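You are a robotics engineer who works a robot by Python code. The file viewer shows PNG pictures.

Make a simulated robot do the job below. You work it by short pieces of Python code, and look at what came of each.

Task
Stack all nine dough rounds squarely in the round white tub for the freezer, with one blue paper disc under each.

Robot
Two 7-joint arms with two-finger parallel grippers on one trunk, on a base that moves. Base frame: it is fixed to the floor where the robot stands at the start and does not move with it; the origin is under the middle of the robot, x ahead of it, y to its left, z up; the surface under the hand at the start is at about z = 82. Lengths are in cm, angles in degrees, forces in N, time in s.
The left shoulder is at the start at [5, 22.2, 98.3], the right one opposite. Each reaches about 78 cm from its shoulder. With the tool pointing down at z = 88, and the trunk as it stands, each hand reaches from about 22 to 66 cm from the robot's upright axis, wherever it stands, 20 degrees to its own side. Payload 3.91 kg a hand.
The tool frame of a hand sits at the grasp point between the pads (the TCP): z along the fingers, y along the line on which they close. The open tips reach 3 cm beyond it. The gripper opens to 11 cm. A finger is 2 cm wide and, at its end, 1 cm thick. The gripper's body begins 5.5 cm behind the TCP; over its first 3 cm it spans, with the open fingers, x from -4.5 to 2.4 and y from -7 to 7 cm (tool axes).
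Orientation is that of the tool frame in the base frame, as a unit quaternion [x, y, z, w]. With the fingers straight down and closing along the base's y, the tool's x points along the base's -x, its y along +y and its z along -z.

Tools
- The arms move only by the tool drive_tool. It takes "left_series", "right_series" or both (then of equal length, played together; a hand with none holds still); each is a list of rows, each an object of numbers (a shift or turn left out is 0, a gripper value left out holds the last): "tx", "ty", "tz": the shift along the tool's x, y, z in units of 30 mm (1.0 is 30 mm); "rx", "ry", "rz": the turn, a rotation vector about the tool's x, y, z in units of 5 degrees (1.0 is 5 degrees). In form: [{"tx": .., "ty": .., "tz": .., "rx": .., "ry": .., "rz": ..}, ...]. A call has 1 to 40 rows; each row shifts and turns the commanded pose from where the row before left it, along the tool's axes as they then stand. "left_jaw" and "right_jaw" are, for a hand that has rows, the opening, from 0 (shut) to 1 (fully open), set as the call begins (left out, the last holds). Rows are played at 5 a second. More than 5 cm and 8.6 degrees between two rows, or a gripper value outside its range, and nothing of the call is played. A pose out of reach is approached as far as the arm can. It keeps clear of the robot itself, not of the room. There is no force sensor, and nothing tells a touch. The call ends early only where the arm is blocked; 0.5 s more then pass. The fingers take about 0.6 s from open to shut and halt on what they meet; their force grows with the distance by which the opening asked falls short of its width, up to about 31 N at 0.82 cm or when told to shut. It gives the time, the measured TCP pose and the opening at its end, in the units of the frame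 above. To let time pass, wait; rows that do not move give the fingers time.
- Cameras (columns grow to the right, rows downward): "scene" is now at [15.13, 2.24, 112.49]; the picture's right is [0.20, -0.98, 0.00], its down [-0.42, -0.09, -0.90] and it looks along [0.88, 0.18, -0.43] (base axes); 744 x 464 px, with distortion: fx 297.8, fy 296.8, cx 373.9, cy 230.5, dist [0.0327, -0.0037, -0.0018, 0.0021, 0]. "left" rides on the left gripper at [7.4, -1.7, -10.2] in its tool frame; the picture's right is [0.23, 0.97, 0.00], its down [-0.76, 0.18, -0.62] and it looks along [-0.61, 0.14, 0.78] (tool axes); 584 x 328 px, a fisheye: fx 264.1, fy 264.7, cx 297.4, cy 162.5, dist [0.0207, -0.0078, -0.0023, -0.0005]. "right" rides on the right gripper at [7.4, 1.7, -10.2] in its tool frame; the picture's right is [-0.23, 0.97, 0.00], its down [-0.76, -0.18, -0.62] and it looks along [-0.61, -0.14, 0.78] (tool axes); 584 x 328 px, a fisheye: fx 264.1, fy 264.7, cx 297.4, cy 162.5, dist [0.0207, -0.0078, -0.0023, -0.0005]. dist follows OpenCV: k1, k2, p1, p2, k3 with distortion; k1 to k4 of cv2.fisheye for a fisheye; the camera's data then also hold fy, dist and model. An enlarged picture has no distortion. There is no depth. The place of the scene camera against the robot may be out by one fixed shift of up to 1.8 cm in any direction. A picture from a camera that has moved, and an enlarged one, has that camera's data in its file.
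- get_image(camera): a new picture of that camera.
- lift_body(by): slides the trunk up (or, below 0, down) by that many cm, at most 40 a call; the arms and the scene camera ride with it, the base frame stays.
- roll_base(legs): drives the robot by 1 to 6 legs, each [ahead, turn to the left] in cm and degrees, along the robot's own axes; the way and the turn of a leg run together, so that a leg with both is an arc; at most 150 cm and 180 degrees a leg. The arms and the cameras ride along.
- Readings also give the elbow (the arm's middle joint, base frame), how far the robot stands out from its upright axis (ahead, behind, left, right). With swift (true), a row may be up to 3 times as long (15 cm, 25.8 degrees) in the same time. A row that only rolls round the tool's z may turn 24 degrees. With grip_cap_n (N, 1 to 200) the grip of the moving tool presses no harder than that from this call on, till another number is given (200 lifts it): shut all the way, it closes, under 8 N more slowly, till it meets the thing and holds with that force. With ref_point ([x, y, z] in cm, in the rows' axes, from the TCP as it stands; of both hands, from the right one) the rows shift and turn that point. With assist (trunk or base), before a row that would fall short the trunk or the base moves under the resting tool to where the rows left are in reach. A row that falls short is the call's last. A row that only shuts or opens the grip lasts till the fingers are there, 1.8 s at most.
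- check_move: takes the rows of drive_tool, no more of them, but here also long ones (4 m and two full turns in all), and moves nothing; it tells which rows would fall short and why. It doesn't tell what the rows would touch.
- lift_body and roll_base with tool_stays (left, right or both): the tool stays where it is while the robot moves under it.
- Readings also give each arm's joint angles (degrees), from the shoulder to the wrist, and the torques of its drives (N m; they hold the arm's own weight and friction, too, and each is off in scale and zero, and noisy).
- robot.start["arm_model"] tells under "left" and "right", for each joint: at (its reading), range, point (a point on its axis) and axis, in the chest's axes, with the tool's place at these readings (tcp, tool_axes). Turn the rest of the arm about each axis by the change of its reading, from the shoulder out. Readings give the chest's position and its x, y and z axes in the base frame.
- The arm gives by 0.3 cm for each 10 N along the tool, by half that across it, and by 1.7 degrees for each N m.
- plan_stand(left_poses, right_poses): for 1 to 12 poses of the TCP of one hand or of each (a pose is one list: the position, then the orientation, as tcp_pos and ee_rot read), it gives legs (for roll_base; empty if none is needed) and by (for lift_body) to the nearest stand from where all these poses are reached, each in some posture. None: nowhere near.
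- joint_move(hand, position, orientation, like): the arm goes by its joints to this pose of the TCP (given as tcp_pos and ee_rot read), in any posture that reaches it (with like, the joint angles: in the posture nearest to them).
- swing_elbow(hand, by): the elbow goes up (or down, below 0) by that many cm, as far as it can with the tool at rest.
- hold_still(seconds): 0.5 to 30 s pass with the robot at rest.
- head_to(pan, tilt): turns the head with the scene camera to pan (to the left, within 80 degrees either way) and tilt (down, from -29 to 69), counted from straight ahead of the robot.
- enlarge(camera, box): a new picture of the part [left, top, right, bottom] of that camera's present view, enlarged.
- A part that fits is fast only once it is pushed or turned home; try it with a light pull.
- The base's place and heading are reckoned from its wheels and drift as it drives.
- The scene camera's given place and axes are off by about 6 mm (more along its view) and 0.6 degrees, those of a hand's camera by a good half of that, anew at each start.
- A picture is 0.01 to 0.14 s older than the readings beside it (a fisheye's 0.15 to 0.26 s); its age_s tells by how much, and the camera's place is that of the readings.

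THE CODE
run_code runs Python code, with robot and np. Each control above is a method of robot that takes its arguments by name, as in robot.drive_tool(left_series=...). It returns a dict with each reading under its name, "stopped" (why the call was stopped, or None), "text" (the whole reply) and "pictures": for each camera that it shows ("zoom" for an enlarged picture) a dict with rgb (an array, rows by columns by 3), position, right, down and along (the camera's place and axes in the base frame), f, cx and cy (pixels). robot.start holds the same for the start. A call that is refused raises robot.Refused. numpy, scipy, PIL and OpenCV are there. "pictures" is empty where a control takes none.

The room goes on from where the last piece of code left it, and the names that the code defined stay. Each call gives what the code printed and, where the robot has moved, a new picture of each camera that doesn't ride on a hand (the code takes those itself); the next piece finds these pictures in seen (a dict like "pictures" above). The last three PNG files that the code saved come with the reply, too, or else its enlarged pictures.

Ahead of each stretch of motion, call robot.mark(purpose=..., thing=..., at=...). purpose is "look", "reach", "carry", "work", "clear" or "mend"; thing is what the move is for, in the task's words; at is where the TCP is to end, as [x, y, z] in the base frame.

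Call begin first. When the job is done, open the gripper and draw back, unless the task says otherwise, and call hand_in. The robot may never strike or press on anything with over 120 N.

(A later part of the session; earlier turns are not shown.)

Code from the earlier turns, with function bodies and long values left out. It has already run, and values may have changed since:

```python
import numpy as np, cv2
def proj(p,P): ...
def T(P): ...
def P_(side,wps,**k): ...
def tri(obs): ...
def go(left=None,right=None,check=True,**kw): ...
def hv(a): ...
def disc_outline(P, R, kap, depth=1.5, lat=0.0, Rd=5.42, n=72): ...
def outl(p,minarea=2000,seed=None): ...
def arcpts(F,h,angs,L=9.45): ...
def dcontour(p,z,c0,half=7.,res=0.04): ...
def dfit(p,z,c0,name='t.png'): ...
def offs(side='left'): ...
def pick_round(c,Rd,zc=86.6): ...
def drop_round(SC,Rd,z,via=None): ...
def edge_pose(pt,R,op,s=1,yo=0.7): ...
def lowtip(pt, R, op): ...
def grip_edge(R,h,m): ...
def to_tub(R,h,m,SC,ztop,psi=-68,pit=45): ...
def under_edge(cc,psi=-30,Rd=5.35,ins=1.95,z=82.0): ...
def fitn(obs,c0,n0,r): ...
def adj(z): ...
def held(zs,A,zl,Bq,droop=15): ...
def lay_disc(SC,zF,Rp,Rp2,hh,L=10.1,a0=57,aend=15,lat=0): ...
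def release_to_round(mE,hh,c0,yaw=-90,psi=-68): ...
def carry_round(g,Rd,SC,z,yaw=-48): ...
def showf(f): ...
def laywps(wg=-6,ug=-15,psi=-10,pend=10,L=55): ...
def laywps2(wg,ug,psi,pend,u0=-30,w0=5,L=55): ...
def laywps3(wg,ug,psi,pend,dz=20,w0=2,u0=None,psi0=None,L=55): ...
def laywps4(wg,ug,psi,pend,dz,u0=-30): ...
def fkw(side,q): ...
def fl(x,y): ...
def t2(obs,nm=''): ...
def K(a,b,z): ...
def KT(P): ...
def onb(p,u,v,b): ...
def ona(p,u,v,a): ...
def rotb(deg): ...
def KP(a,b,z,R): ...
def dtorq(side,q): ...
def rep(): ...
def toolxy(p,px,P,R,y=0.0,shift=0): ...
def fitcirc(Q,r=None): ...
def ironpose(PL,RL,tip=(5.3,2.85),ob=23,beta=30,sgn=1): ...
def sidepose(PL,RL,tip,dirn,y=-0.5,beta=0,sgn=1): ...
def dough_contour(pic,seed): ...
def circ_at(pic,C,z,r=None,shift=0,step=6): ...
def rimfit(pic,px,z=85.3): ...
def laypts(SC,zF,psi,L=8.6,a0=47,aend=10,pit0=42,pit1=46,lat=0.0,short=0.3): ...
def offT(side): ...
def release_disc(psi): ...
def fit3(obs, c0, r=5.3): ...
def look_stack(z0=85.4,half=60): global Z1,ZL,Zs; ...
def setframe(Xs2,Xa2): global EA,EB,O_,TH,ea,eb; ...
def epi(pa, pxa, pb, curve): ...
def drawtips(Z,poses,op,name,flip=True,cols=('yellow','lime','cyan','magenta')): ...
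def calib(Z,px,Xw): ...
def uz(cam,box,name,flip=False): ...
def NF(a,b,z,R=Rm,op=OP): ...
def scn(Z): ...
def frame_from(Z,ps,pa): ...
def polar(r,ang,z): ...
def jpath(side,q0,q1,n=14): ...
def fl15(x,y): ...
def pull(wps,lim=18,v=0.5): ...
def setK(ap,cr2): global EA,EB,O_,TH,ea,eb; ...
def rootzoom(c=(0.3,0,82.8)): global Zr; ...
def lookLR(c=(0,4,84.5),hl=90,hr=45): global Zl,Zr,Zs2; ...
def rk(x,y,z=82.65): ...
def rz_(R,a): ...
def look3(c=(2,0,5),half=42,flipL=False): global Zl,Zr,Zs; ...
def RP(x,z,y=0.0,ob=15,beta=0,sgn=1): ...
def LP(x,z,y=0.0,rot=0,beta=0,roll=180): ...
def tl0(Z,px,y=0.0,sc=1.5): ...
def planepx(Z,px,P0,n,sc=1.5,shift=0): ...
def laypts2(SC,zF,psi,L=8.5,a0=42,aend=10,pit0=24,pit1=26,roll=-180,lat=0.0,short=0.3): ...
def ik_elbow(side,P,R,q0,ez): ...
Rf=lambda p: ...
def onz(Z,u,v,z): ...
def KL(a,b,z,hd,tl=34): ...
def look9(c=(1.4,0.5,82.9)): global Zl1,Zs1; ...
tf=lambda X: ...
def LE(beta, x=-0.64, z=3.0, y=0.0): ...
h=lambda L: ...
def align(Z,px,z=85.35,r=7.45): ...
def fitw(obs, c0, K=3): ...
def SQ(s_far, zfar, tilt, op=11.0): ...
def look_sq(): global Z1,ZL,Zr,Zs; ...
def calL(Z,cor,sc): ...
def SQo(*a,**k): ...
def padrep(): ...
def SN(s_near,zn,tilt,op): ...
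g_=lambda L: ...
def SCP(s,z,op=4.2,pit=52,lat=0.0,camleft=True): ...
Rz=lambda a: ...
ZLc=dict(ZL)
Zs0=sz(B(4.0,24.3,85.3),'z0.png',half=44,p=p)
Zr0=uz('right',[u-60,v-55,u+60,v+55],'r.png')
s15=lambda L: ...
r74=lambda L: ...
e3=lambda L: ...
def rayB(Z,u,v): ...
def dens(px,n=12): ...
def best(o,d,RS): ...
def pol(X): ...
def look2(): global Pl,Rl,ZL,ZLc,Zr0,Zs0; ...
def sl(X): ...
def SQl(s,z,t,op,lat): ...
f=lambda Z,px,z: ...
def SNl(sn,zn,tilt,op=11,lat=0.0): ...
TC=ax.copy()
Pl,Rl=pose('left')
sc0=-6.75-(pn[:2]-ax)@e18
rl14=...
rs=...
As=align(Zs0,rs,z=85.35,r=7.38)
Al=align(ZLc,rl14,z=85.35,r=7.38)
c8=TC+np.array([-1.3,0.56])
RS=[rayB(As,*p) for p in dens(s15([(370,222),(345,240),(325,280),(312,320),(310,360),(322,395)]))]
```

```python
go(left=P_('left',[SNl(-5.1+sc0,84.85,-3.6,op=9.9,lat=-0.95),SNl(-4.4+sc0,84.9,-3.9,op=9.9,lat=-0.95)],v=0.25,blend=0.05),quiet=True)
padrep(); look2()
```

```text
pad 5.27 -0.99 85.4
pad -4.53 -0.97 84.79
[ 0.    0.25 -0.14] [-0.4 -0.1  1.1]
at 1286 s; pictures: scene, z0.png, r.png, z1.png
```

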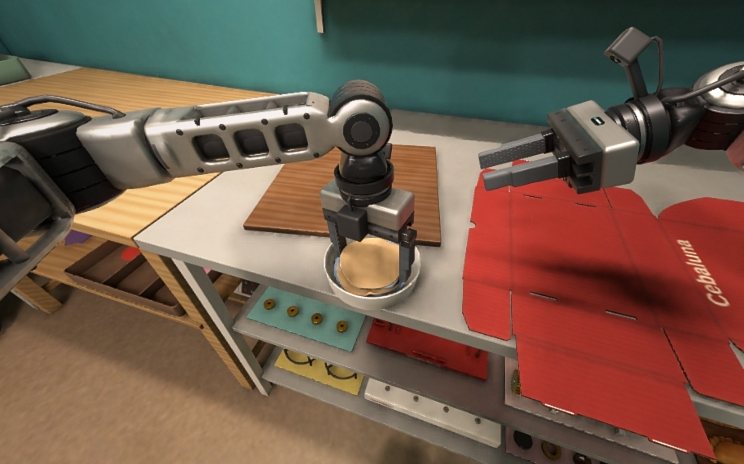

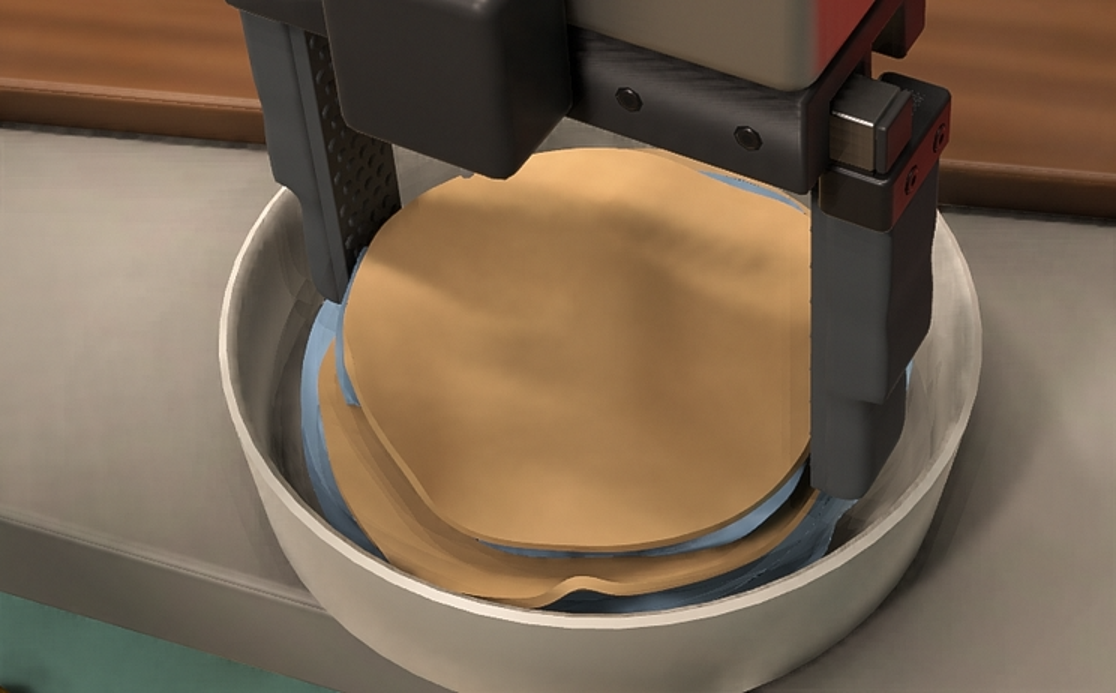

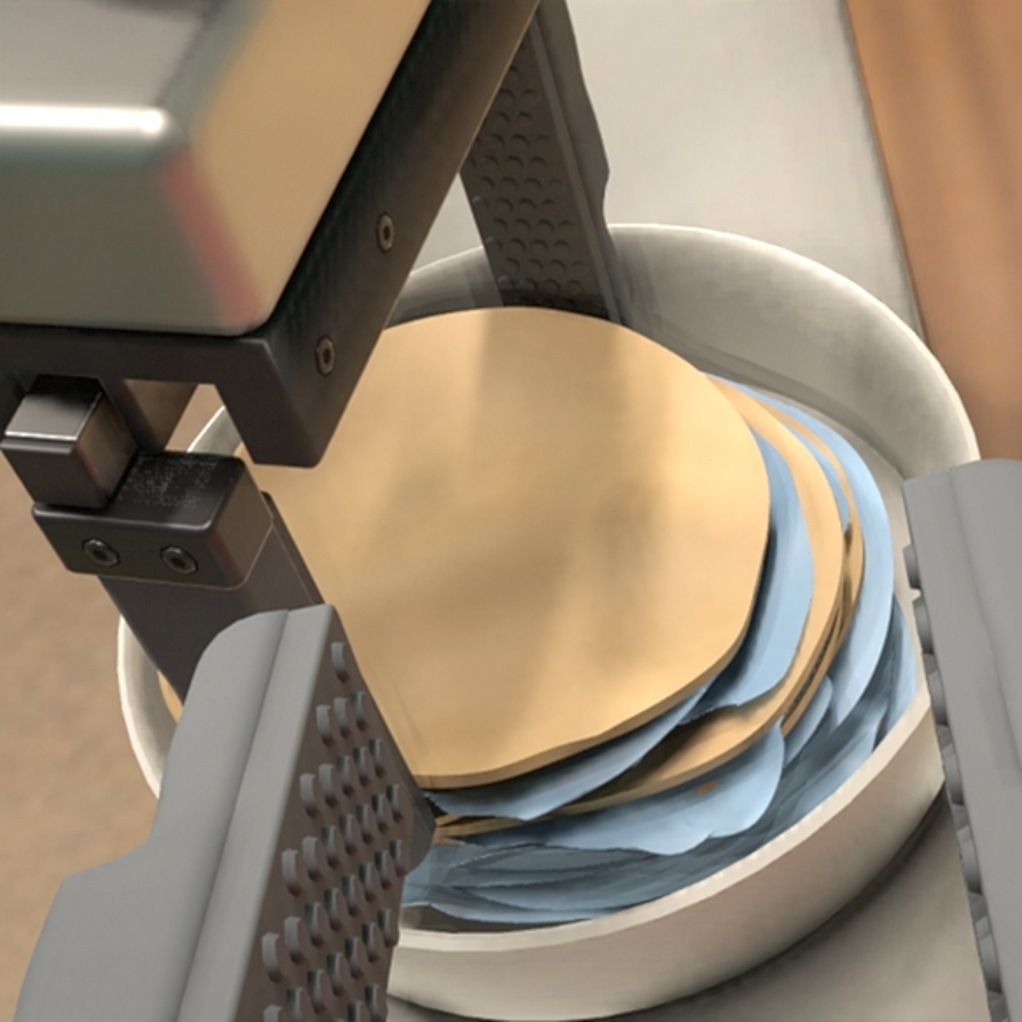

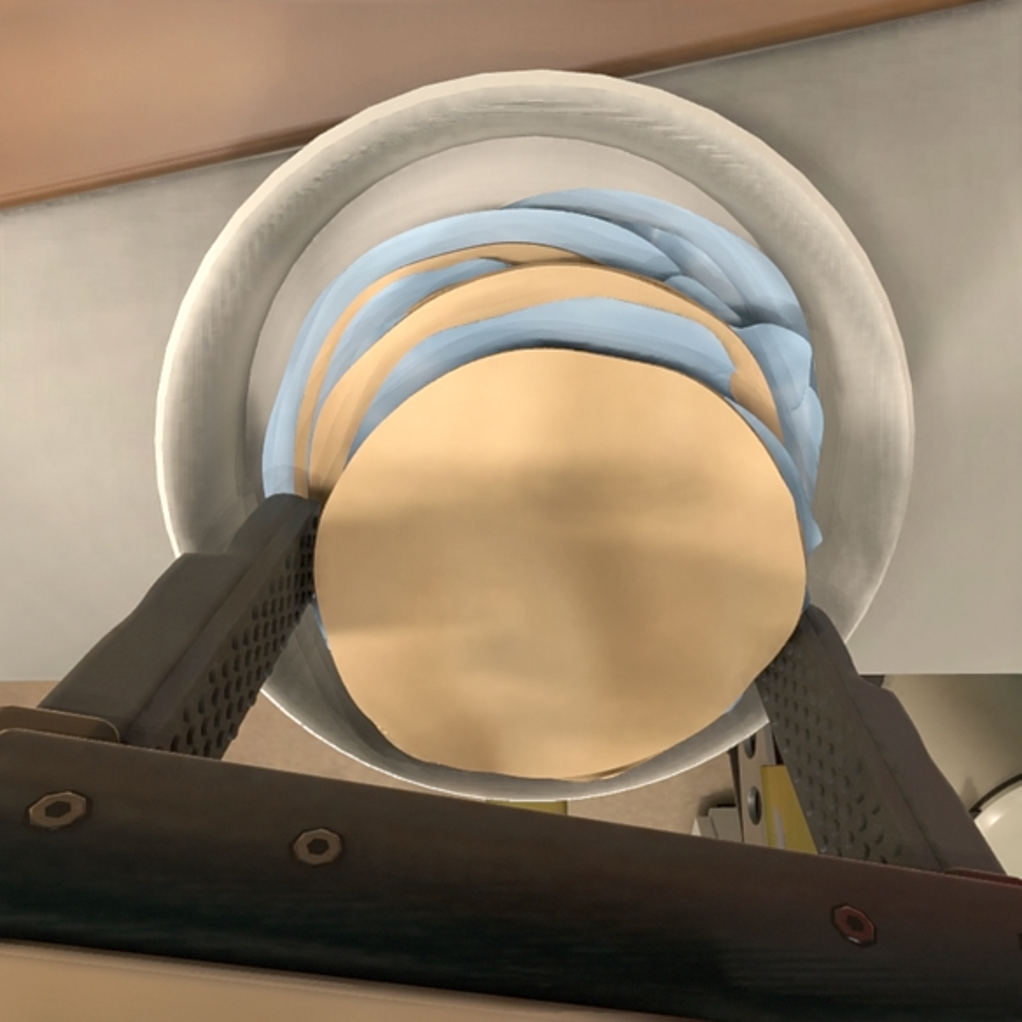

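```python
go(left=P_('left',[SNl(-4.95+sc0,84.85,-4.6,op=9.9,lat=-0.7)],v=0.3),quiet=True)
padrep()
go(left=P_('left',[SNl(-5.15+sc0,84.85,-4.8,op=11,lat=-0.7)],v=0.3),lj=11,quiet=True)
padrep(); look2()
```

```text
pad 4.71 -0.82 85.71
pad -5.08 -0.82 84.89
[-0.08  0.29  0.05] [ 0.6 -1.4  1.7]
pad 5.68 -0.74 85.91
pad -5.26 -0.74 84.99
[-0.01  0.22  0.14] [-0.5 -0.1  0.6]
at 1288 s; pictures: scene, z0.png, r.png, z1.png
```

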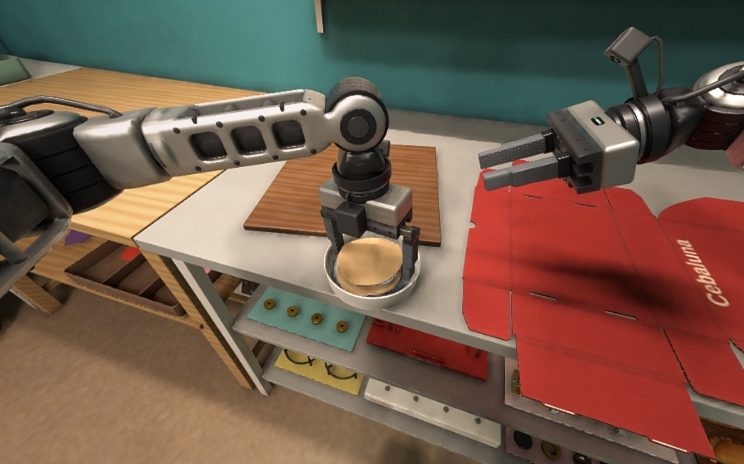

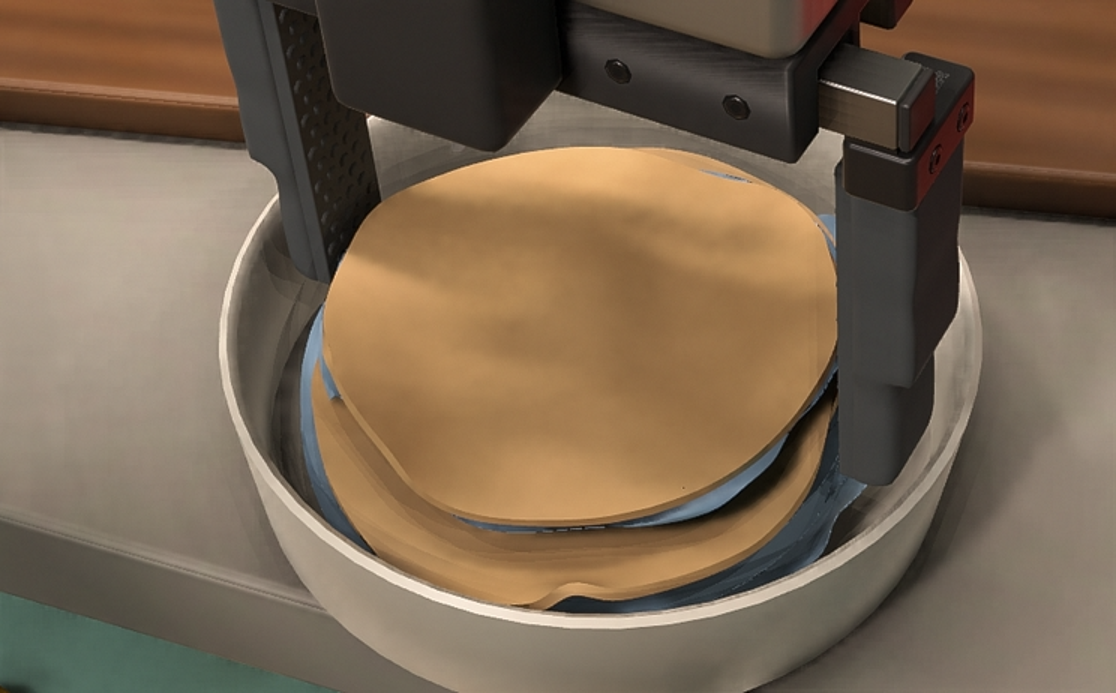

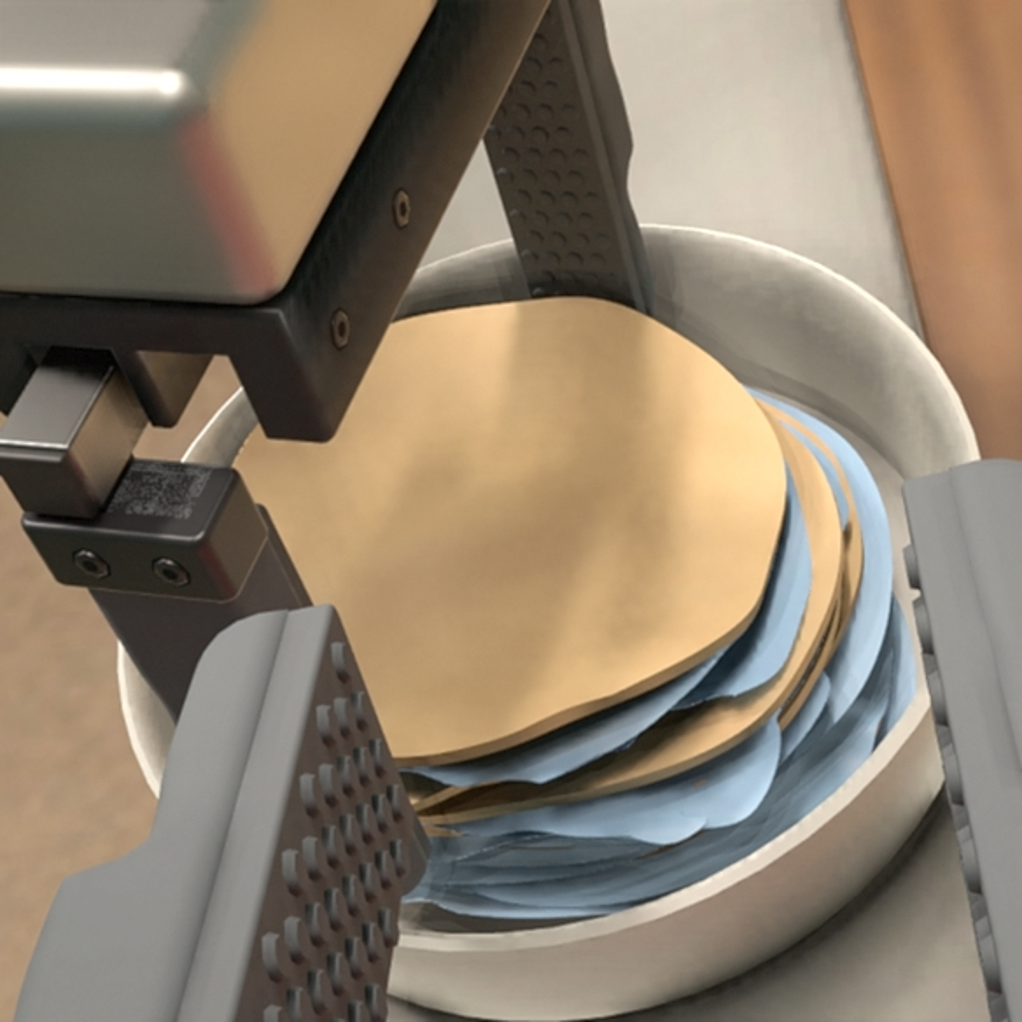

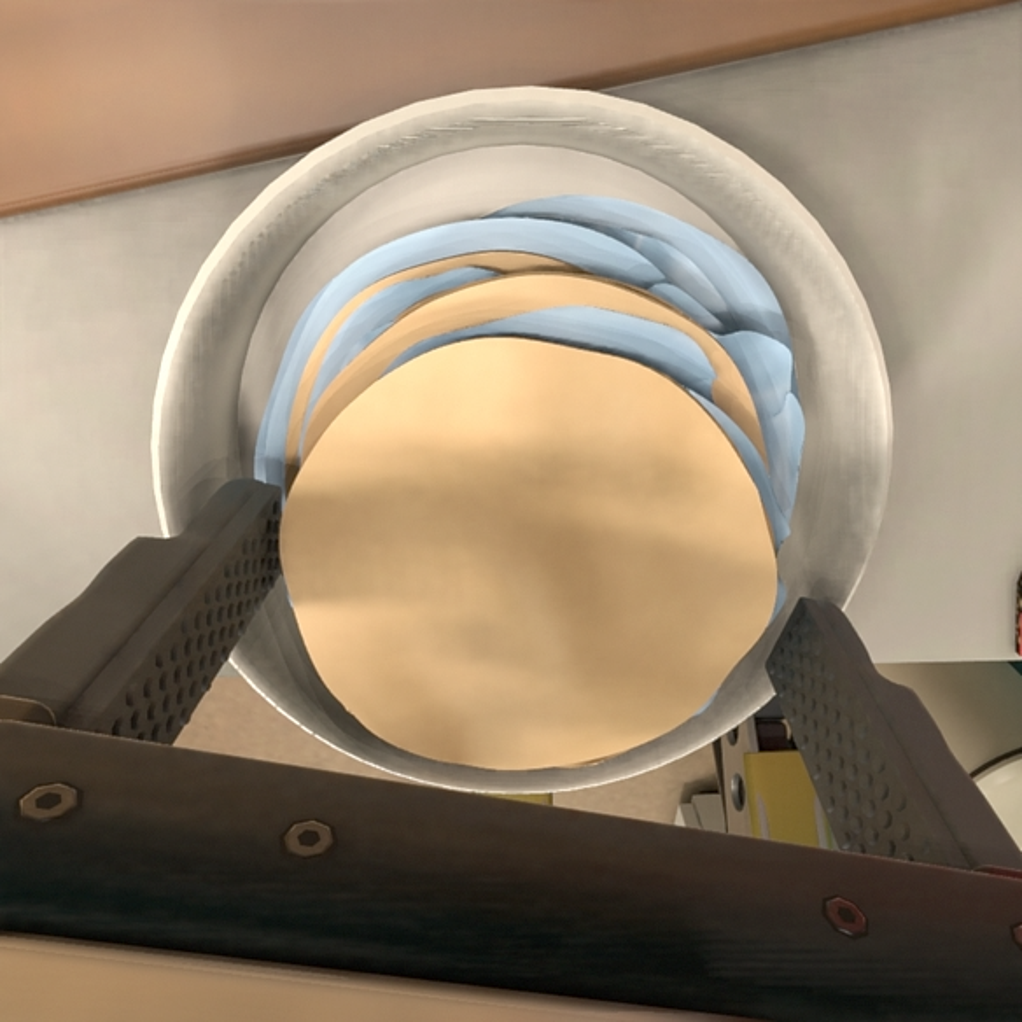

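```python
rs=s15([(219,347),(234,264),(960,245),(983,347),(967,432),(908,518),(818,579),(720,614),(592,630),(482,617),(382,579),(294,516),(237,432)])
As=align(Zs0,rs,z=85.35,r=7.38); Ar=align(Zr0,r74([(118,650),(125,720),(155,790),(450,256),(680,228),(840,277),(922,345),(970,432),(922,708),(862,783),(772,853),(662,911),(542,945),(430,950)]),z=85.35,r=7.38)
r8s=s15([(313,400),(322,450),(345,505),(375,550),(560,592),(580,583),(620,590),(680,576),(740,550),(790,512),(815,472),(828,430),(835,398)])
RS=[rayB(As,*p) for p in dens(r8s)]
for p_ in r74([(412,806),(440,792),(470,786)]): dist,X=best(*rayB(Ar,*p_),RS); print('r8',round(dist,2),sl(X))
for p_ in r8s[7:]: print([sl(onz(As,*p_,z)).tolist() for z in (85.0,85.4,85.8)])
RS=[rayB(As,*p) for p in dens(s15([(620,526),(680,520),(730,497),(775,455),(800,420),(835,365)]))]
for p_ in r74([(405,768),(440,783),(480,782),(540,783)]): dist,X=best(*rayB(Ar,*p_),RS); print('disc9',round(dist,2),sl(X))
X,e=tri([(Ar,*r74([(430,862)])[0]),(As,*s15([(840,473)])[0])]); print(sl(T(X)),e)
print([ (proj(As,Pl+Rl@np.array([x,5.5,3.0]))[0]*1.5).round() for x in (-1,1)],[ (proj(Ar,Pl+Rl@np.array([x,5.5,3.0]))[0]*1.75).round() for x in (-1,1)])
```

```text
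[ 0.94 -0.4  -0.26] 0.04
[ 0.33 -0.27  0.05] 0.03
r8 0.01 [ 5.08 -0.44 85.45]
r8 0.15 [ 4.83 -0.   85.57]
r8 0.39 [ 4.51  0.32 85.31]
[[4.1, -4.6, 85.0], [4.23, -4.86, 85.4], [4.35, -5.13, 85.8]]
[[4.78, -3.59, 85.0], [4.9, -3.86, 85.4], [5.02, -4.14, 85.8]]
[[5.2, -2.4, 85.0], [5.32, -2.69, 85.4], [5.43, -2.98, 85.8]]
[[5.21, -1.35, 85.0], [5.33, -1.65, 85.4], [5.44, -1.96, 85.8]]
[[5.01, -0.33, 85.0], [5.13, -0.65, 85.4], [5.24, -0.96, 85.8]]
[[4.8, 0.44, 85.0], [4.92, 0.12, 85.4], [5.04, -0.21, 85.8]]
disc9 0.01 [ 4.77 -0.45 86.07]
disc9 0.0 [ 4.57 -0.16 85.38]
disc9 0.06 [ 4.58  0.6  85.6 ]
disc9 0.34 [ 4.1   1.28 84.96]
[ 5.36 -0.48 84.13] [[-0.4, 0.8], [-0.7, -0.6]]
[array([833., 465.]), array([878., 390.])] [array([314., 813.]), array([431., 830.])]
at 1288 s; pictures: none, as the robot has not moved
```

```python
go(left=P_('left',[SNl(-5.17+sc0,84.75,0.0,op=11,lat=-0.7)],v=0.3,va=1.5),quiet=True)
padrep(); look2()
```

```text
pad 5.6 -0.56 84.91
pad -5.36 -0.52 84.83
[0.21 0.3  0.12] [ 1.5 -0.3  0.5]
at 1289 s; pictures: scene, z0.png, r.png, z1.png
```

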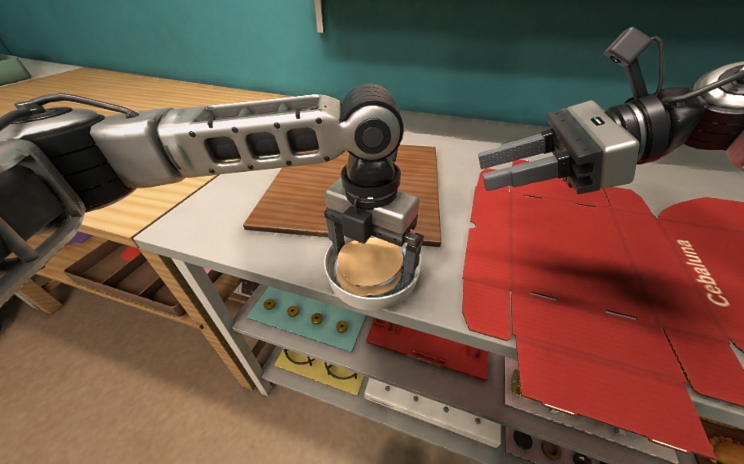

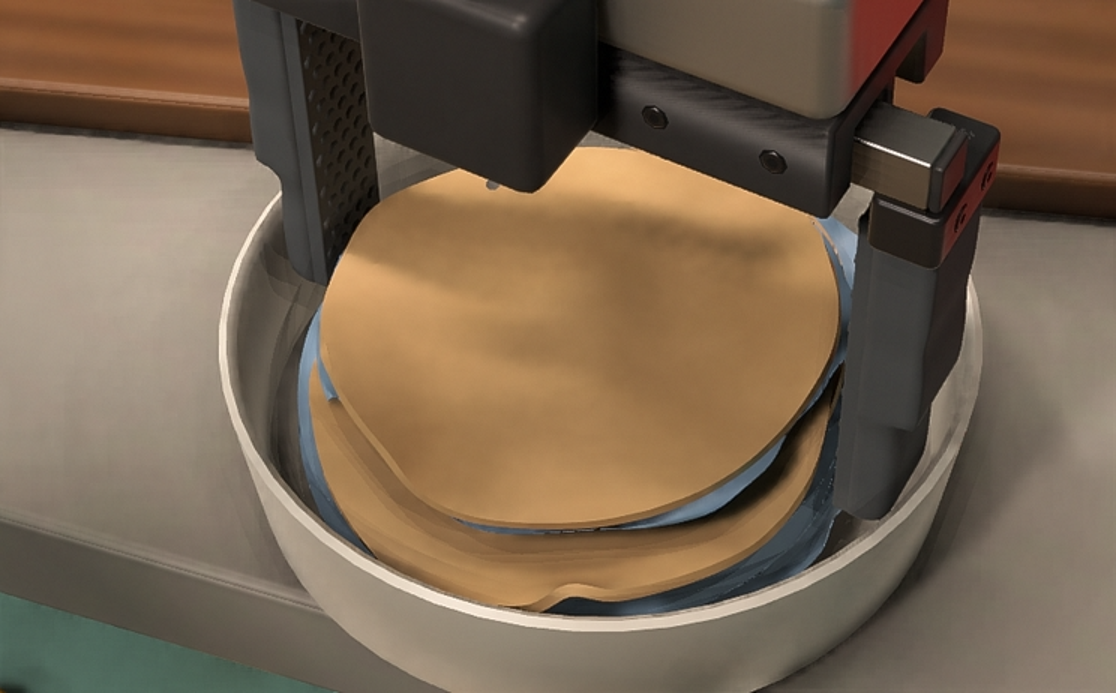

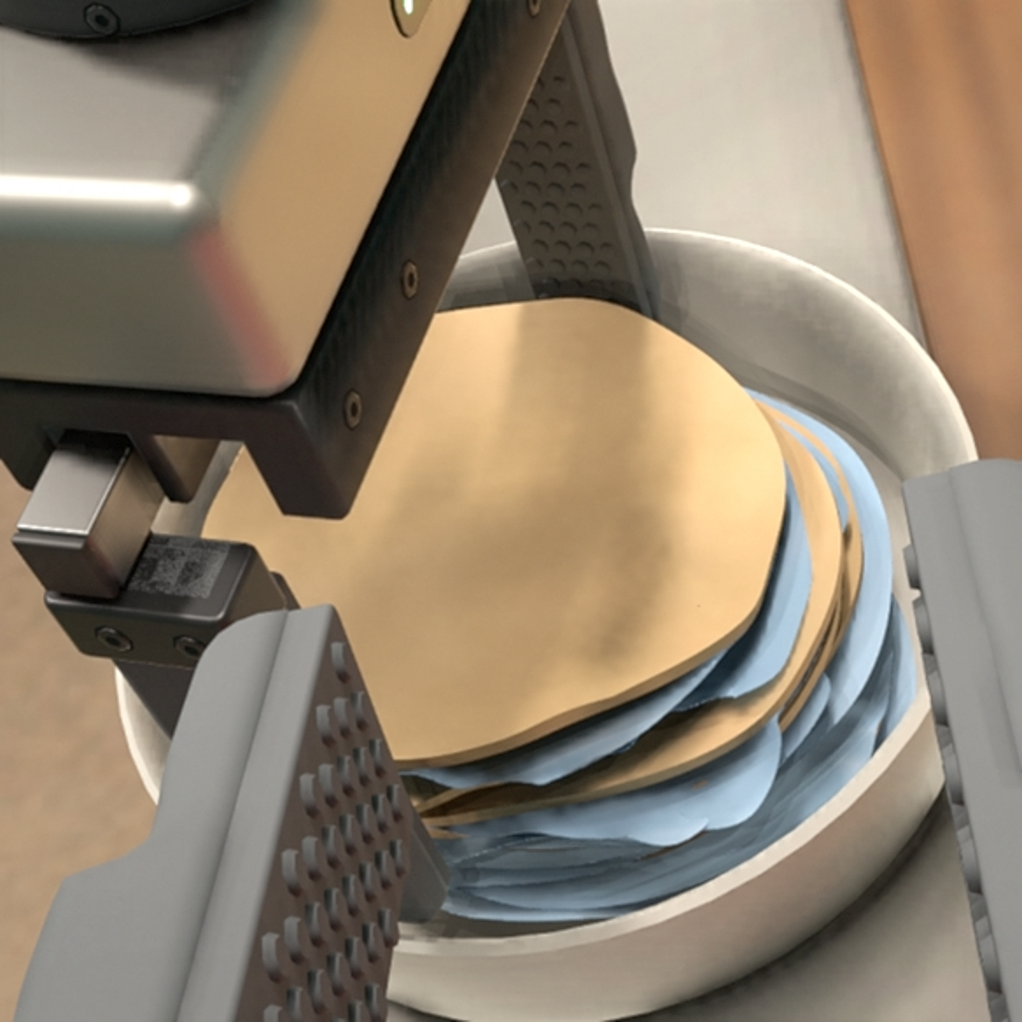

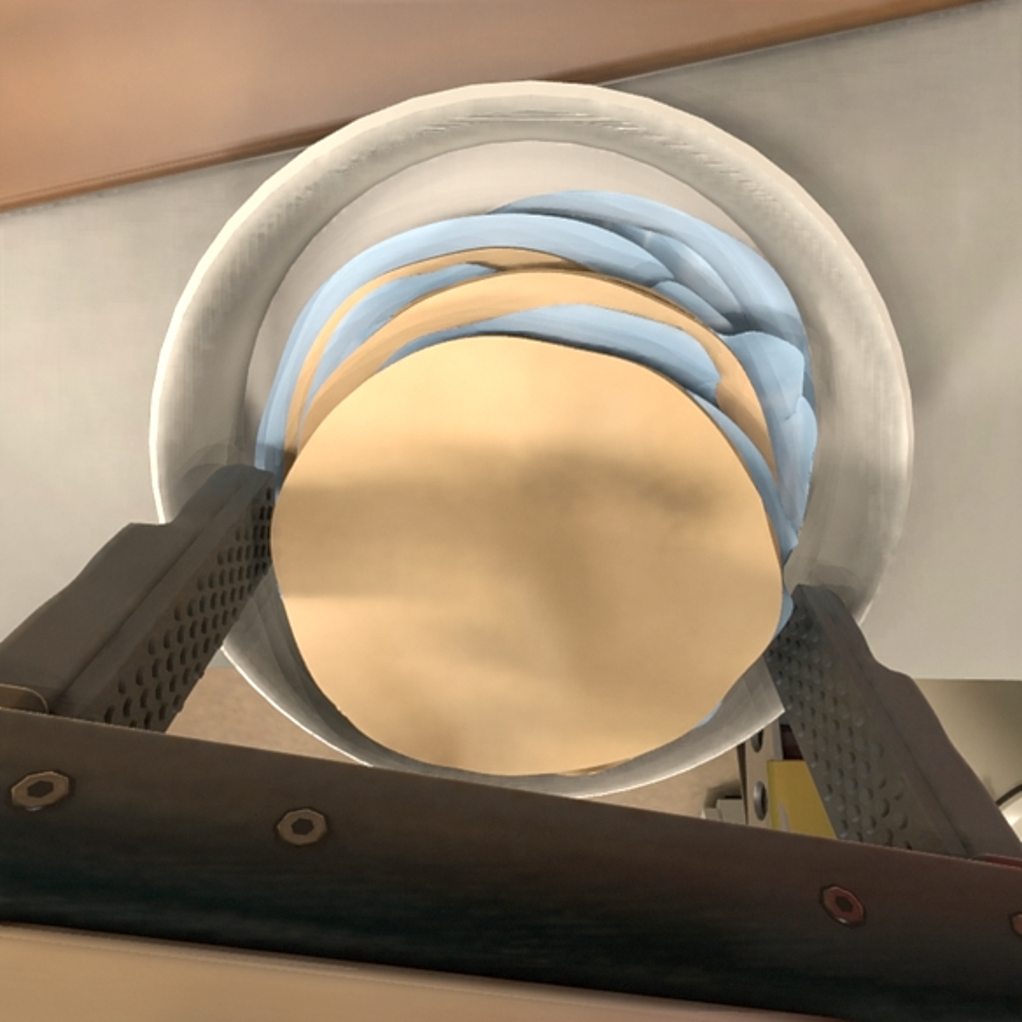

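```python
go(left=P_('left',[SNl(-5.12+sc0,84.75,-0.3,op=11,lat=-1.15)],v=0.3),quiet=True)
padrep()
go(left=[SNl(-4.72+sc0,84.75,-0.5,op=10.5,lat=-1.2)],lj=10.5,quiet=True)
go(left=[SNl(-4.45+sc0,84.75,-0.8,op=10.0,lat=-1.2)],lj=10.0,quiet=True)
go(left=[SNl(-4.22+sc0,84.8,-1.0,op=9.55,lat=-1.2)],lj=9.55,quiet=True)
padrep(); look2()
```

```text
pad 5.71 -1.21 84.83
pad -5.26 -1.19 84.77
[-0.02  0.26  0.02] [ 1.6 -1.2  1.3]
pad 5.17 -1.18 84.85
pad -4.37 -1.16 84.67
[ 0.07  0.24 -0.12] [0.1 0.4 1.7]
at 1292 s; pictures: scene, z0.png, r.png, z1.png
```

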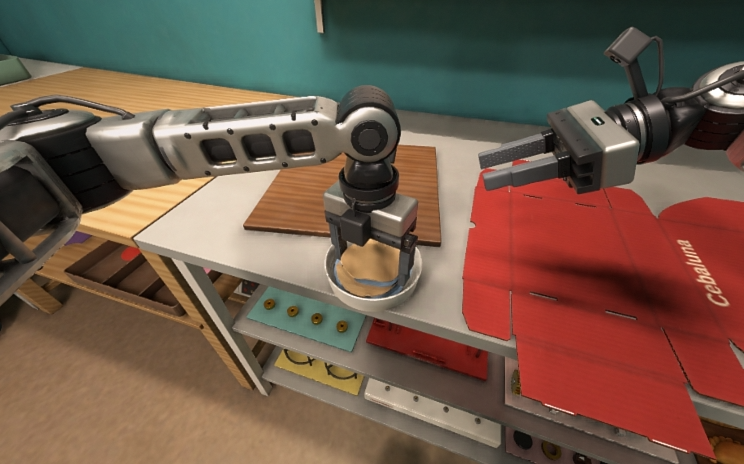

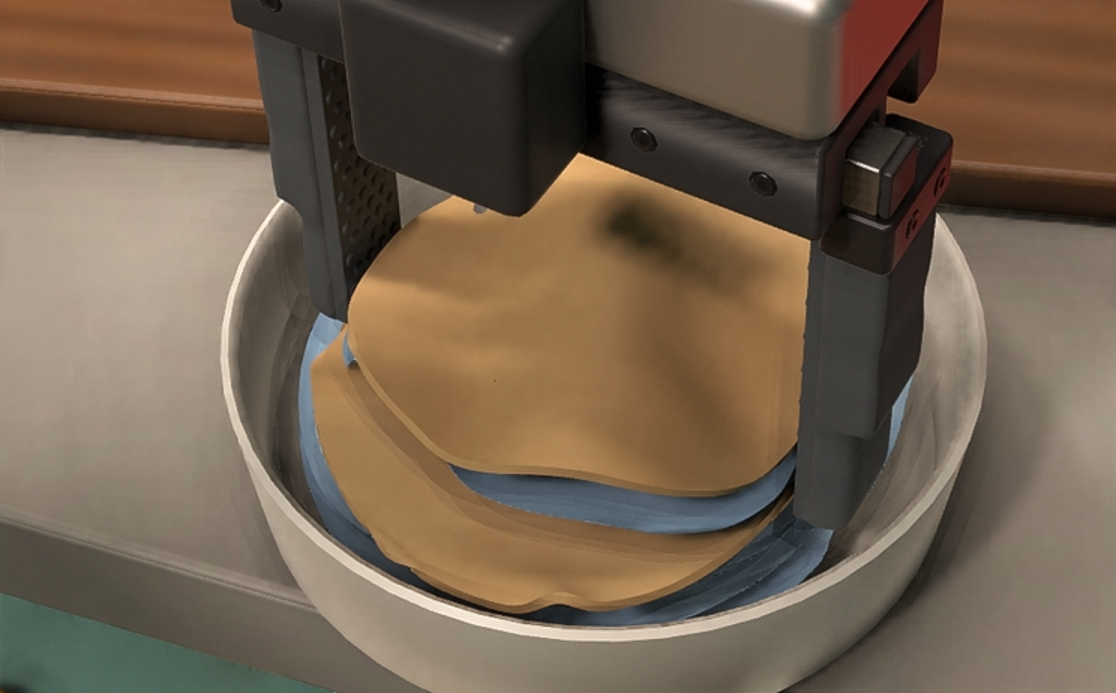

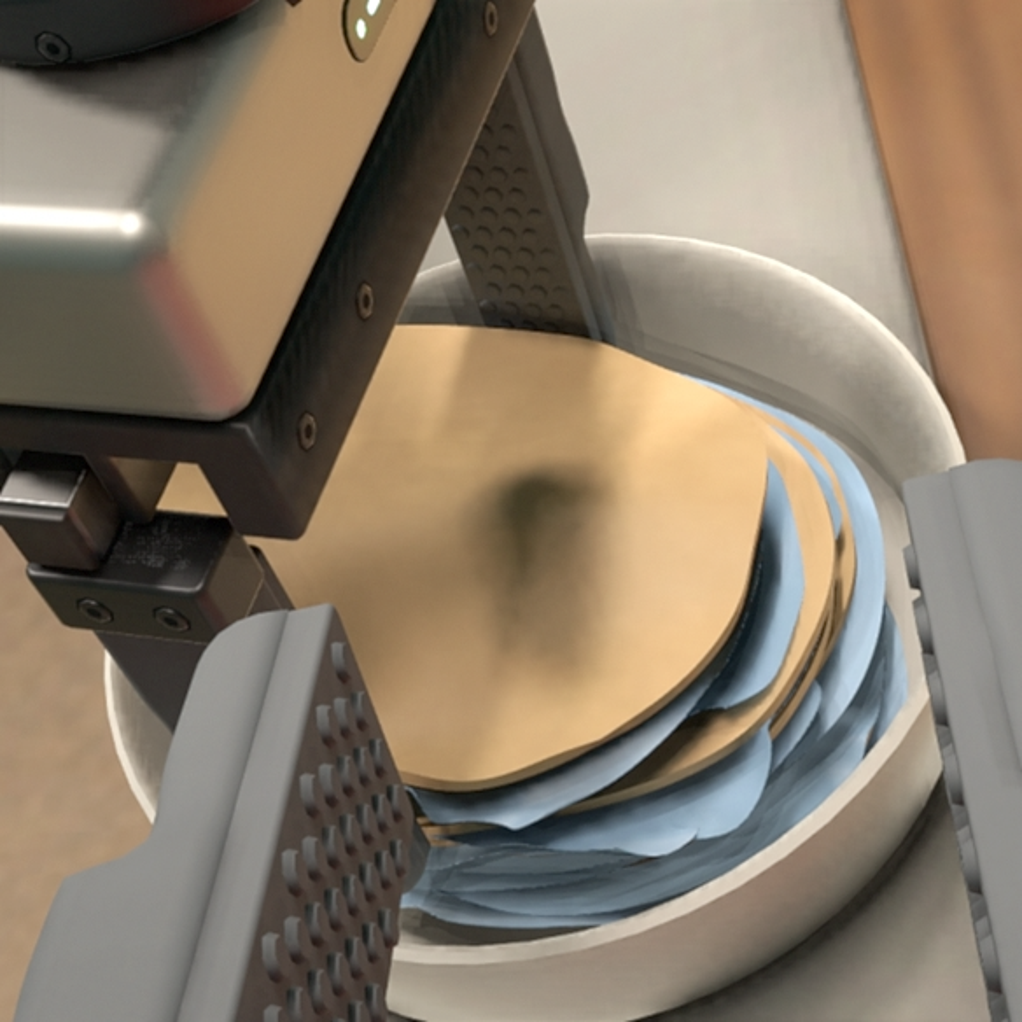

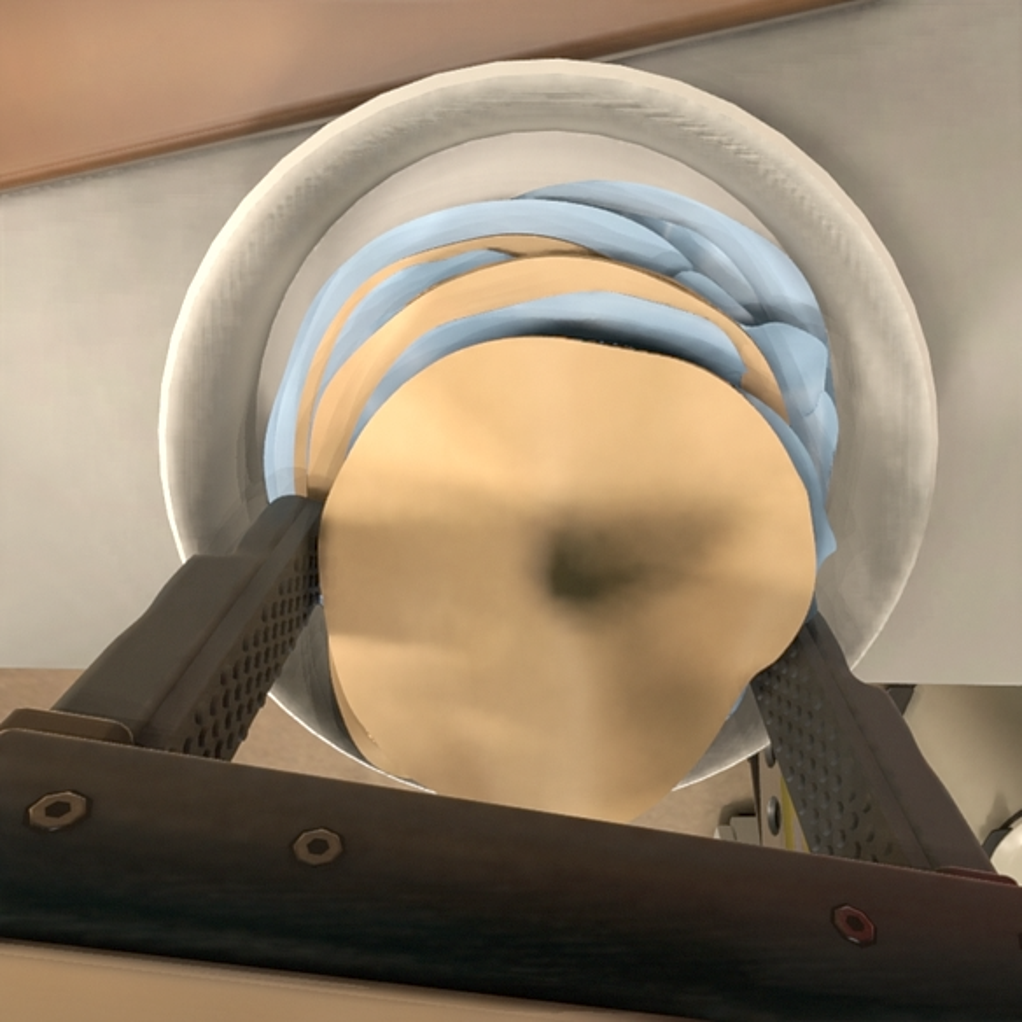

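```python
go(left=P_('left',[SNl(-4.22+sc0,85.1,-1.0,op=9.55,lat=-0.5)],v=0.25),quiet=True)
padrep(); look2()
```

```text
pad 5.21 -0.62 85.23
pad -4.33 -0.6 85.05
[-0.06  0.23 -0.04] [0.1 0.1 0.2]
at 1293 s; pictures: scene, z0.png, r.png, z1.png
```

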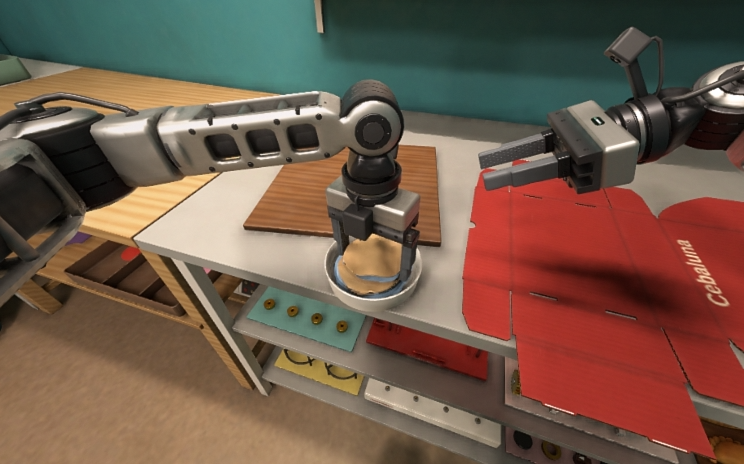

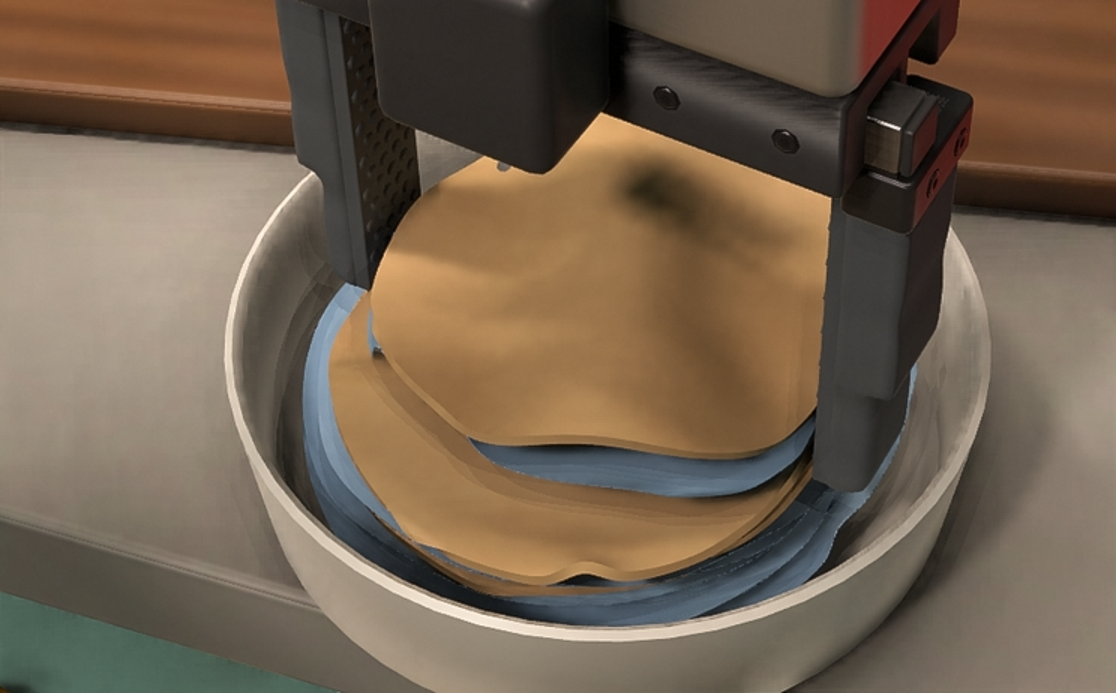

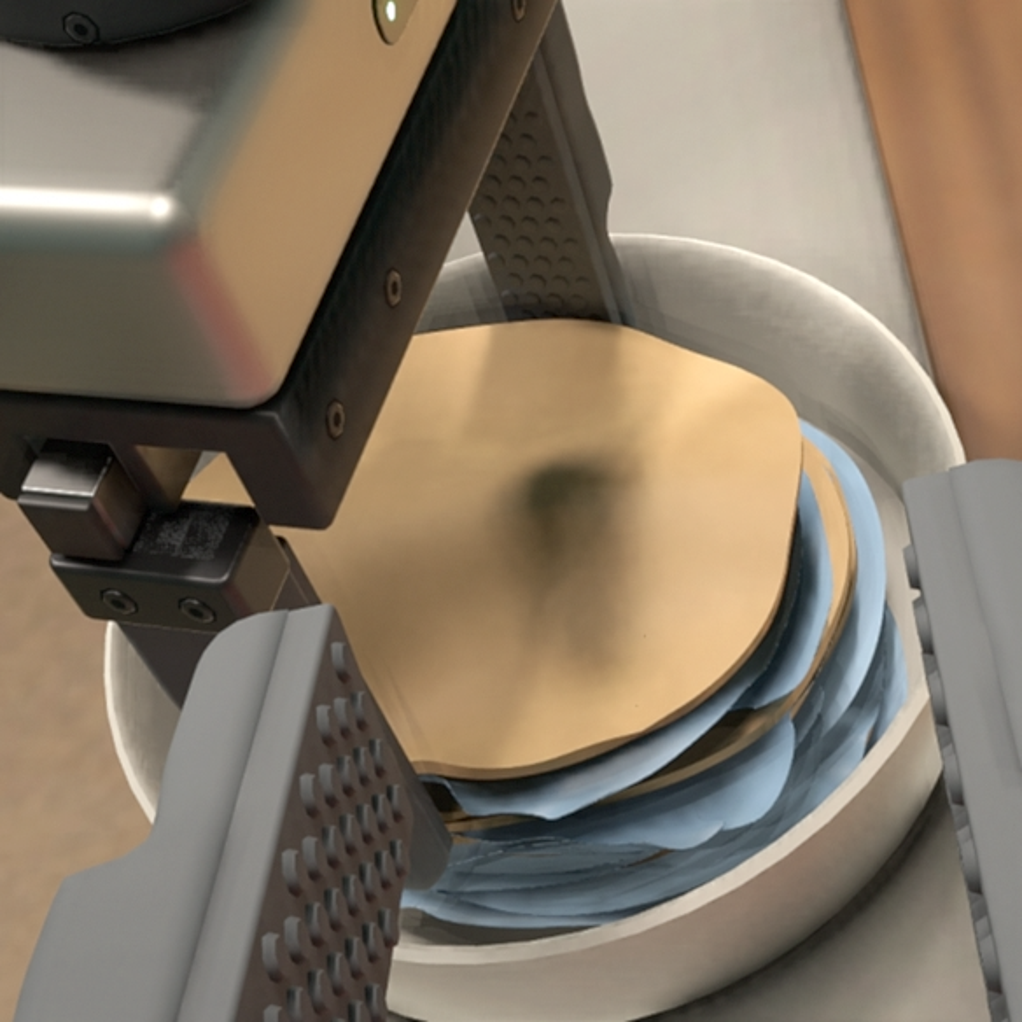

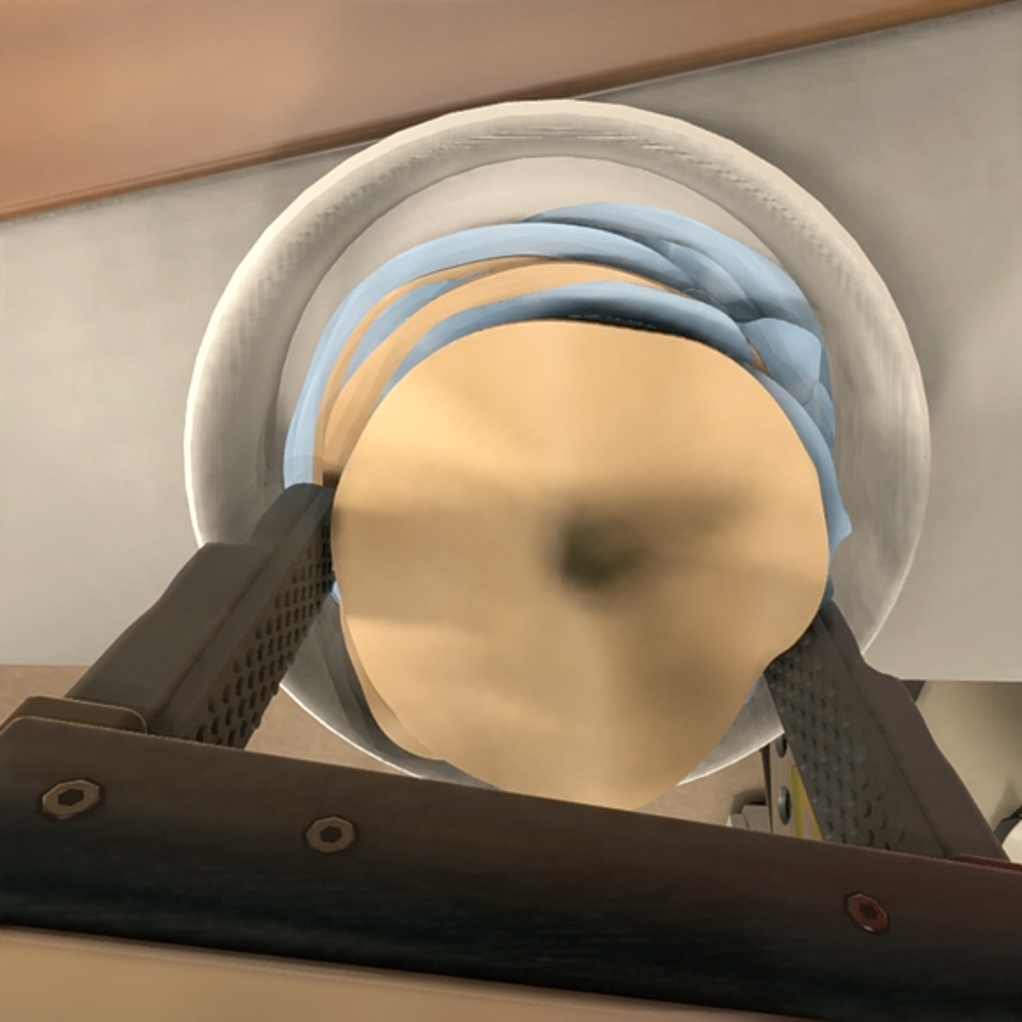

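```python
go(left=P_('left',[SNl(-4.22+sc0,85.6,-2.6,op=9.55,lat=-0.45)],v=0.25,va=1),quiet=True)
padrep(); look2()
```

```text
pad 5.06 -0.34 86.04
pad -4.45 -0.32 85.66
[0.16 0.3  0.04] [ 0.4 -0.5  0.2]
at 1294 s; pictures: scene, z0.png, r.png, z1.png
```

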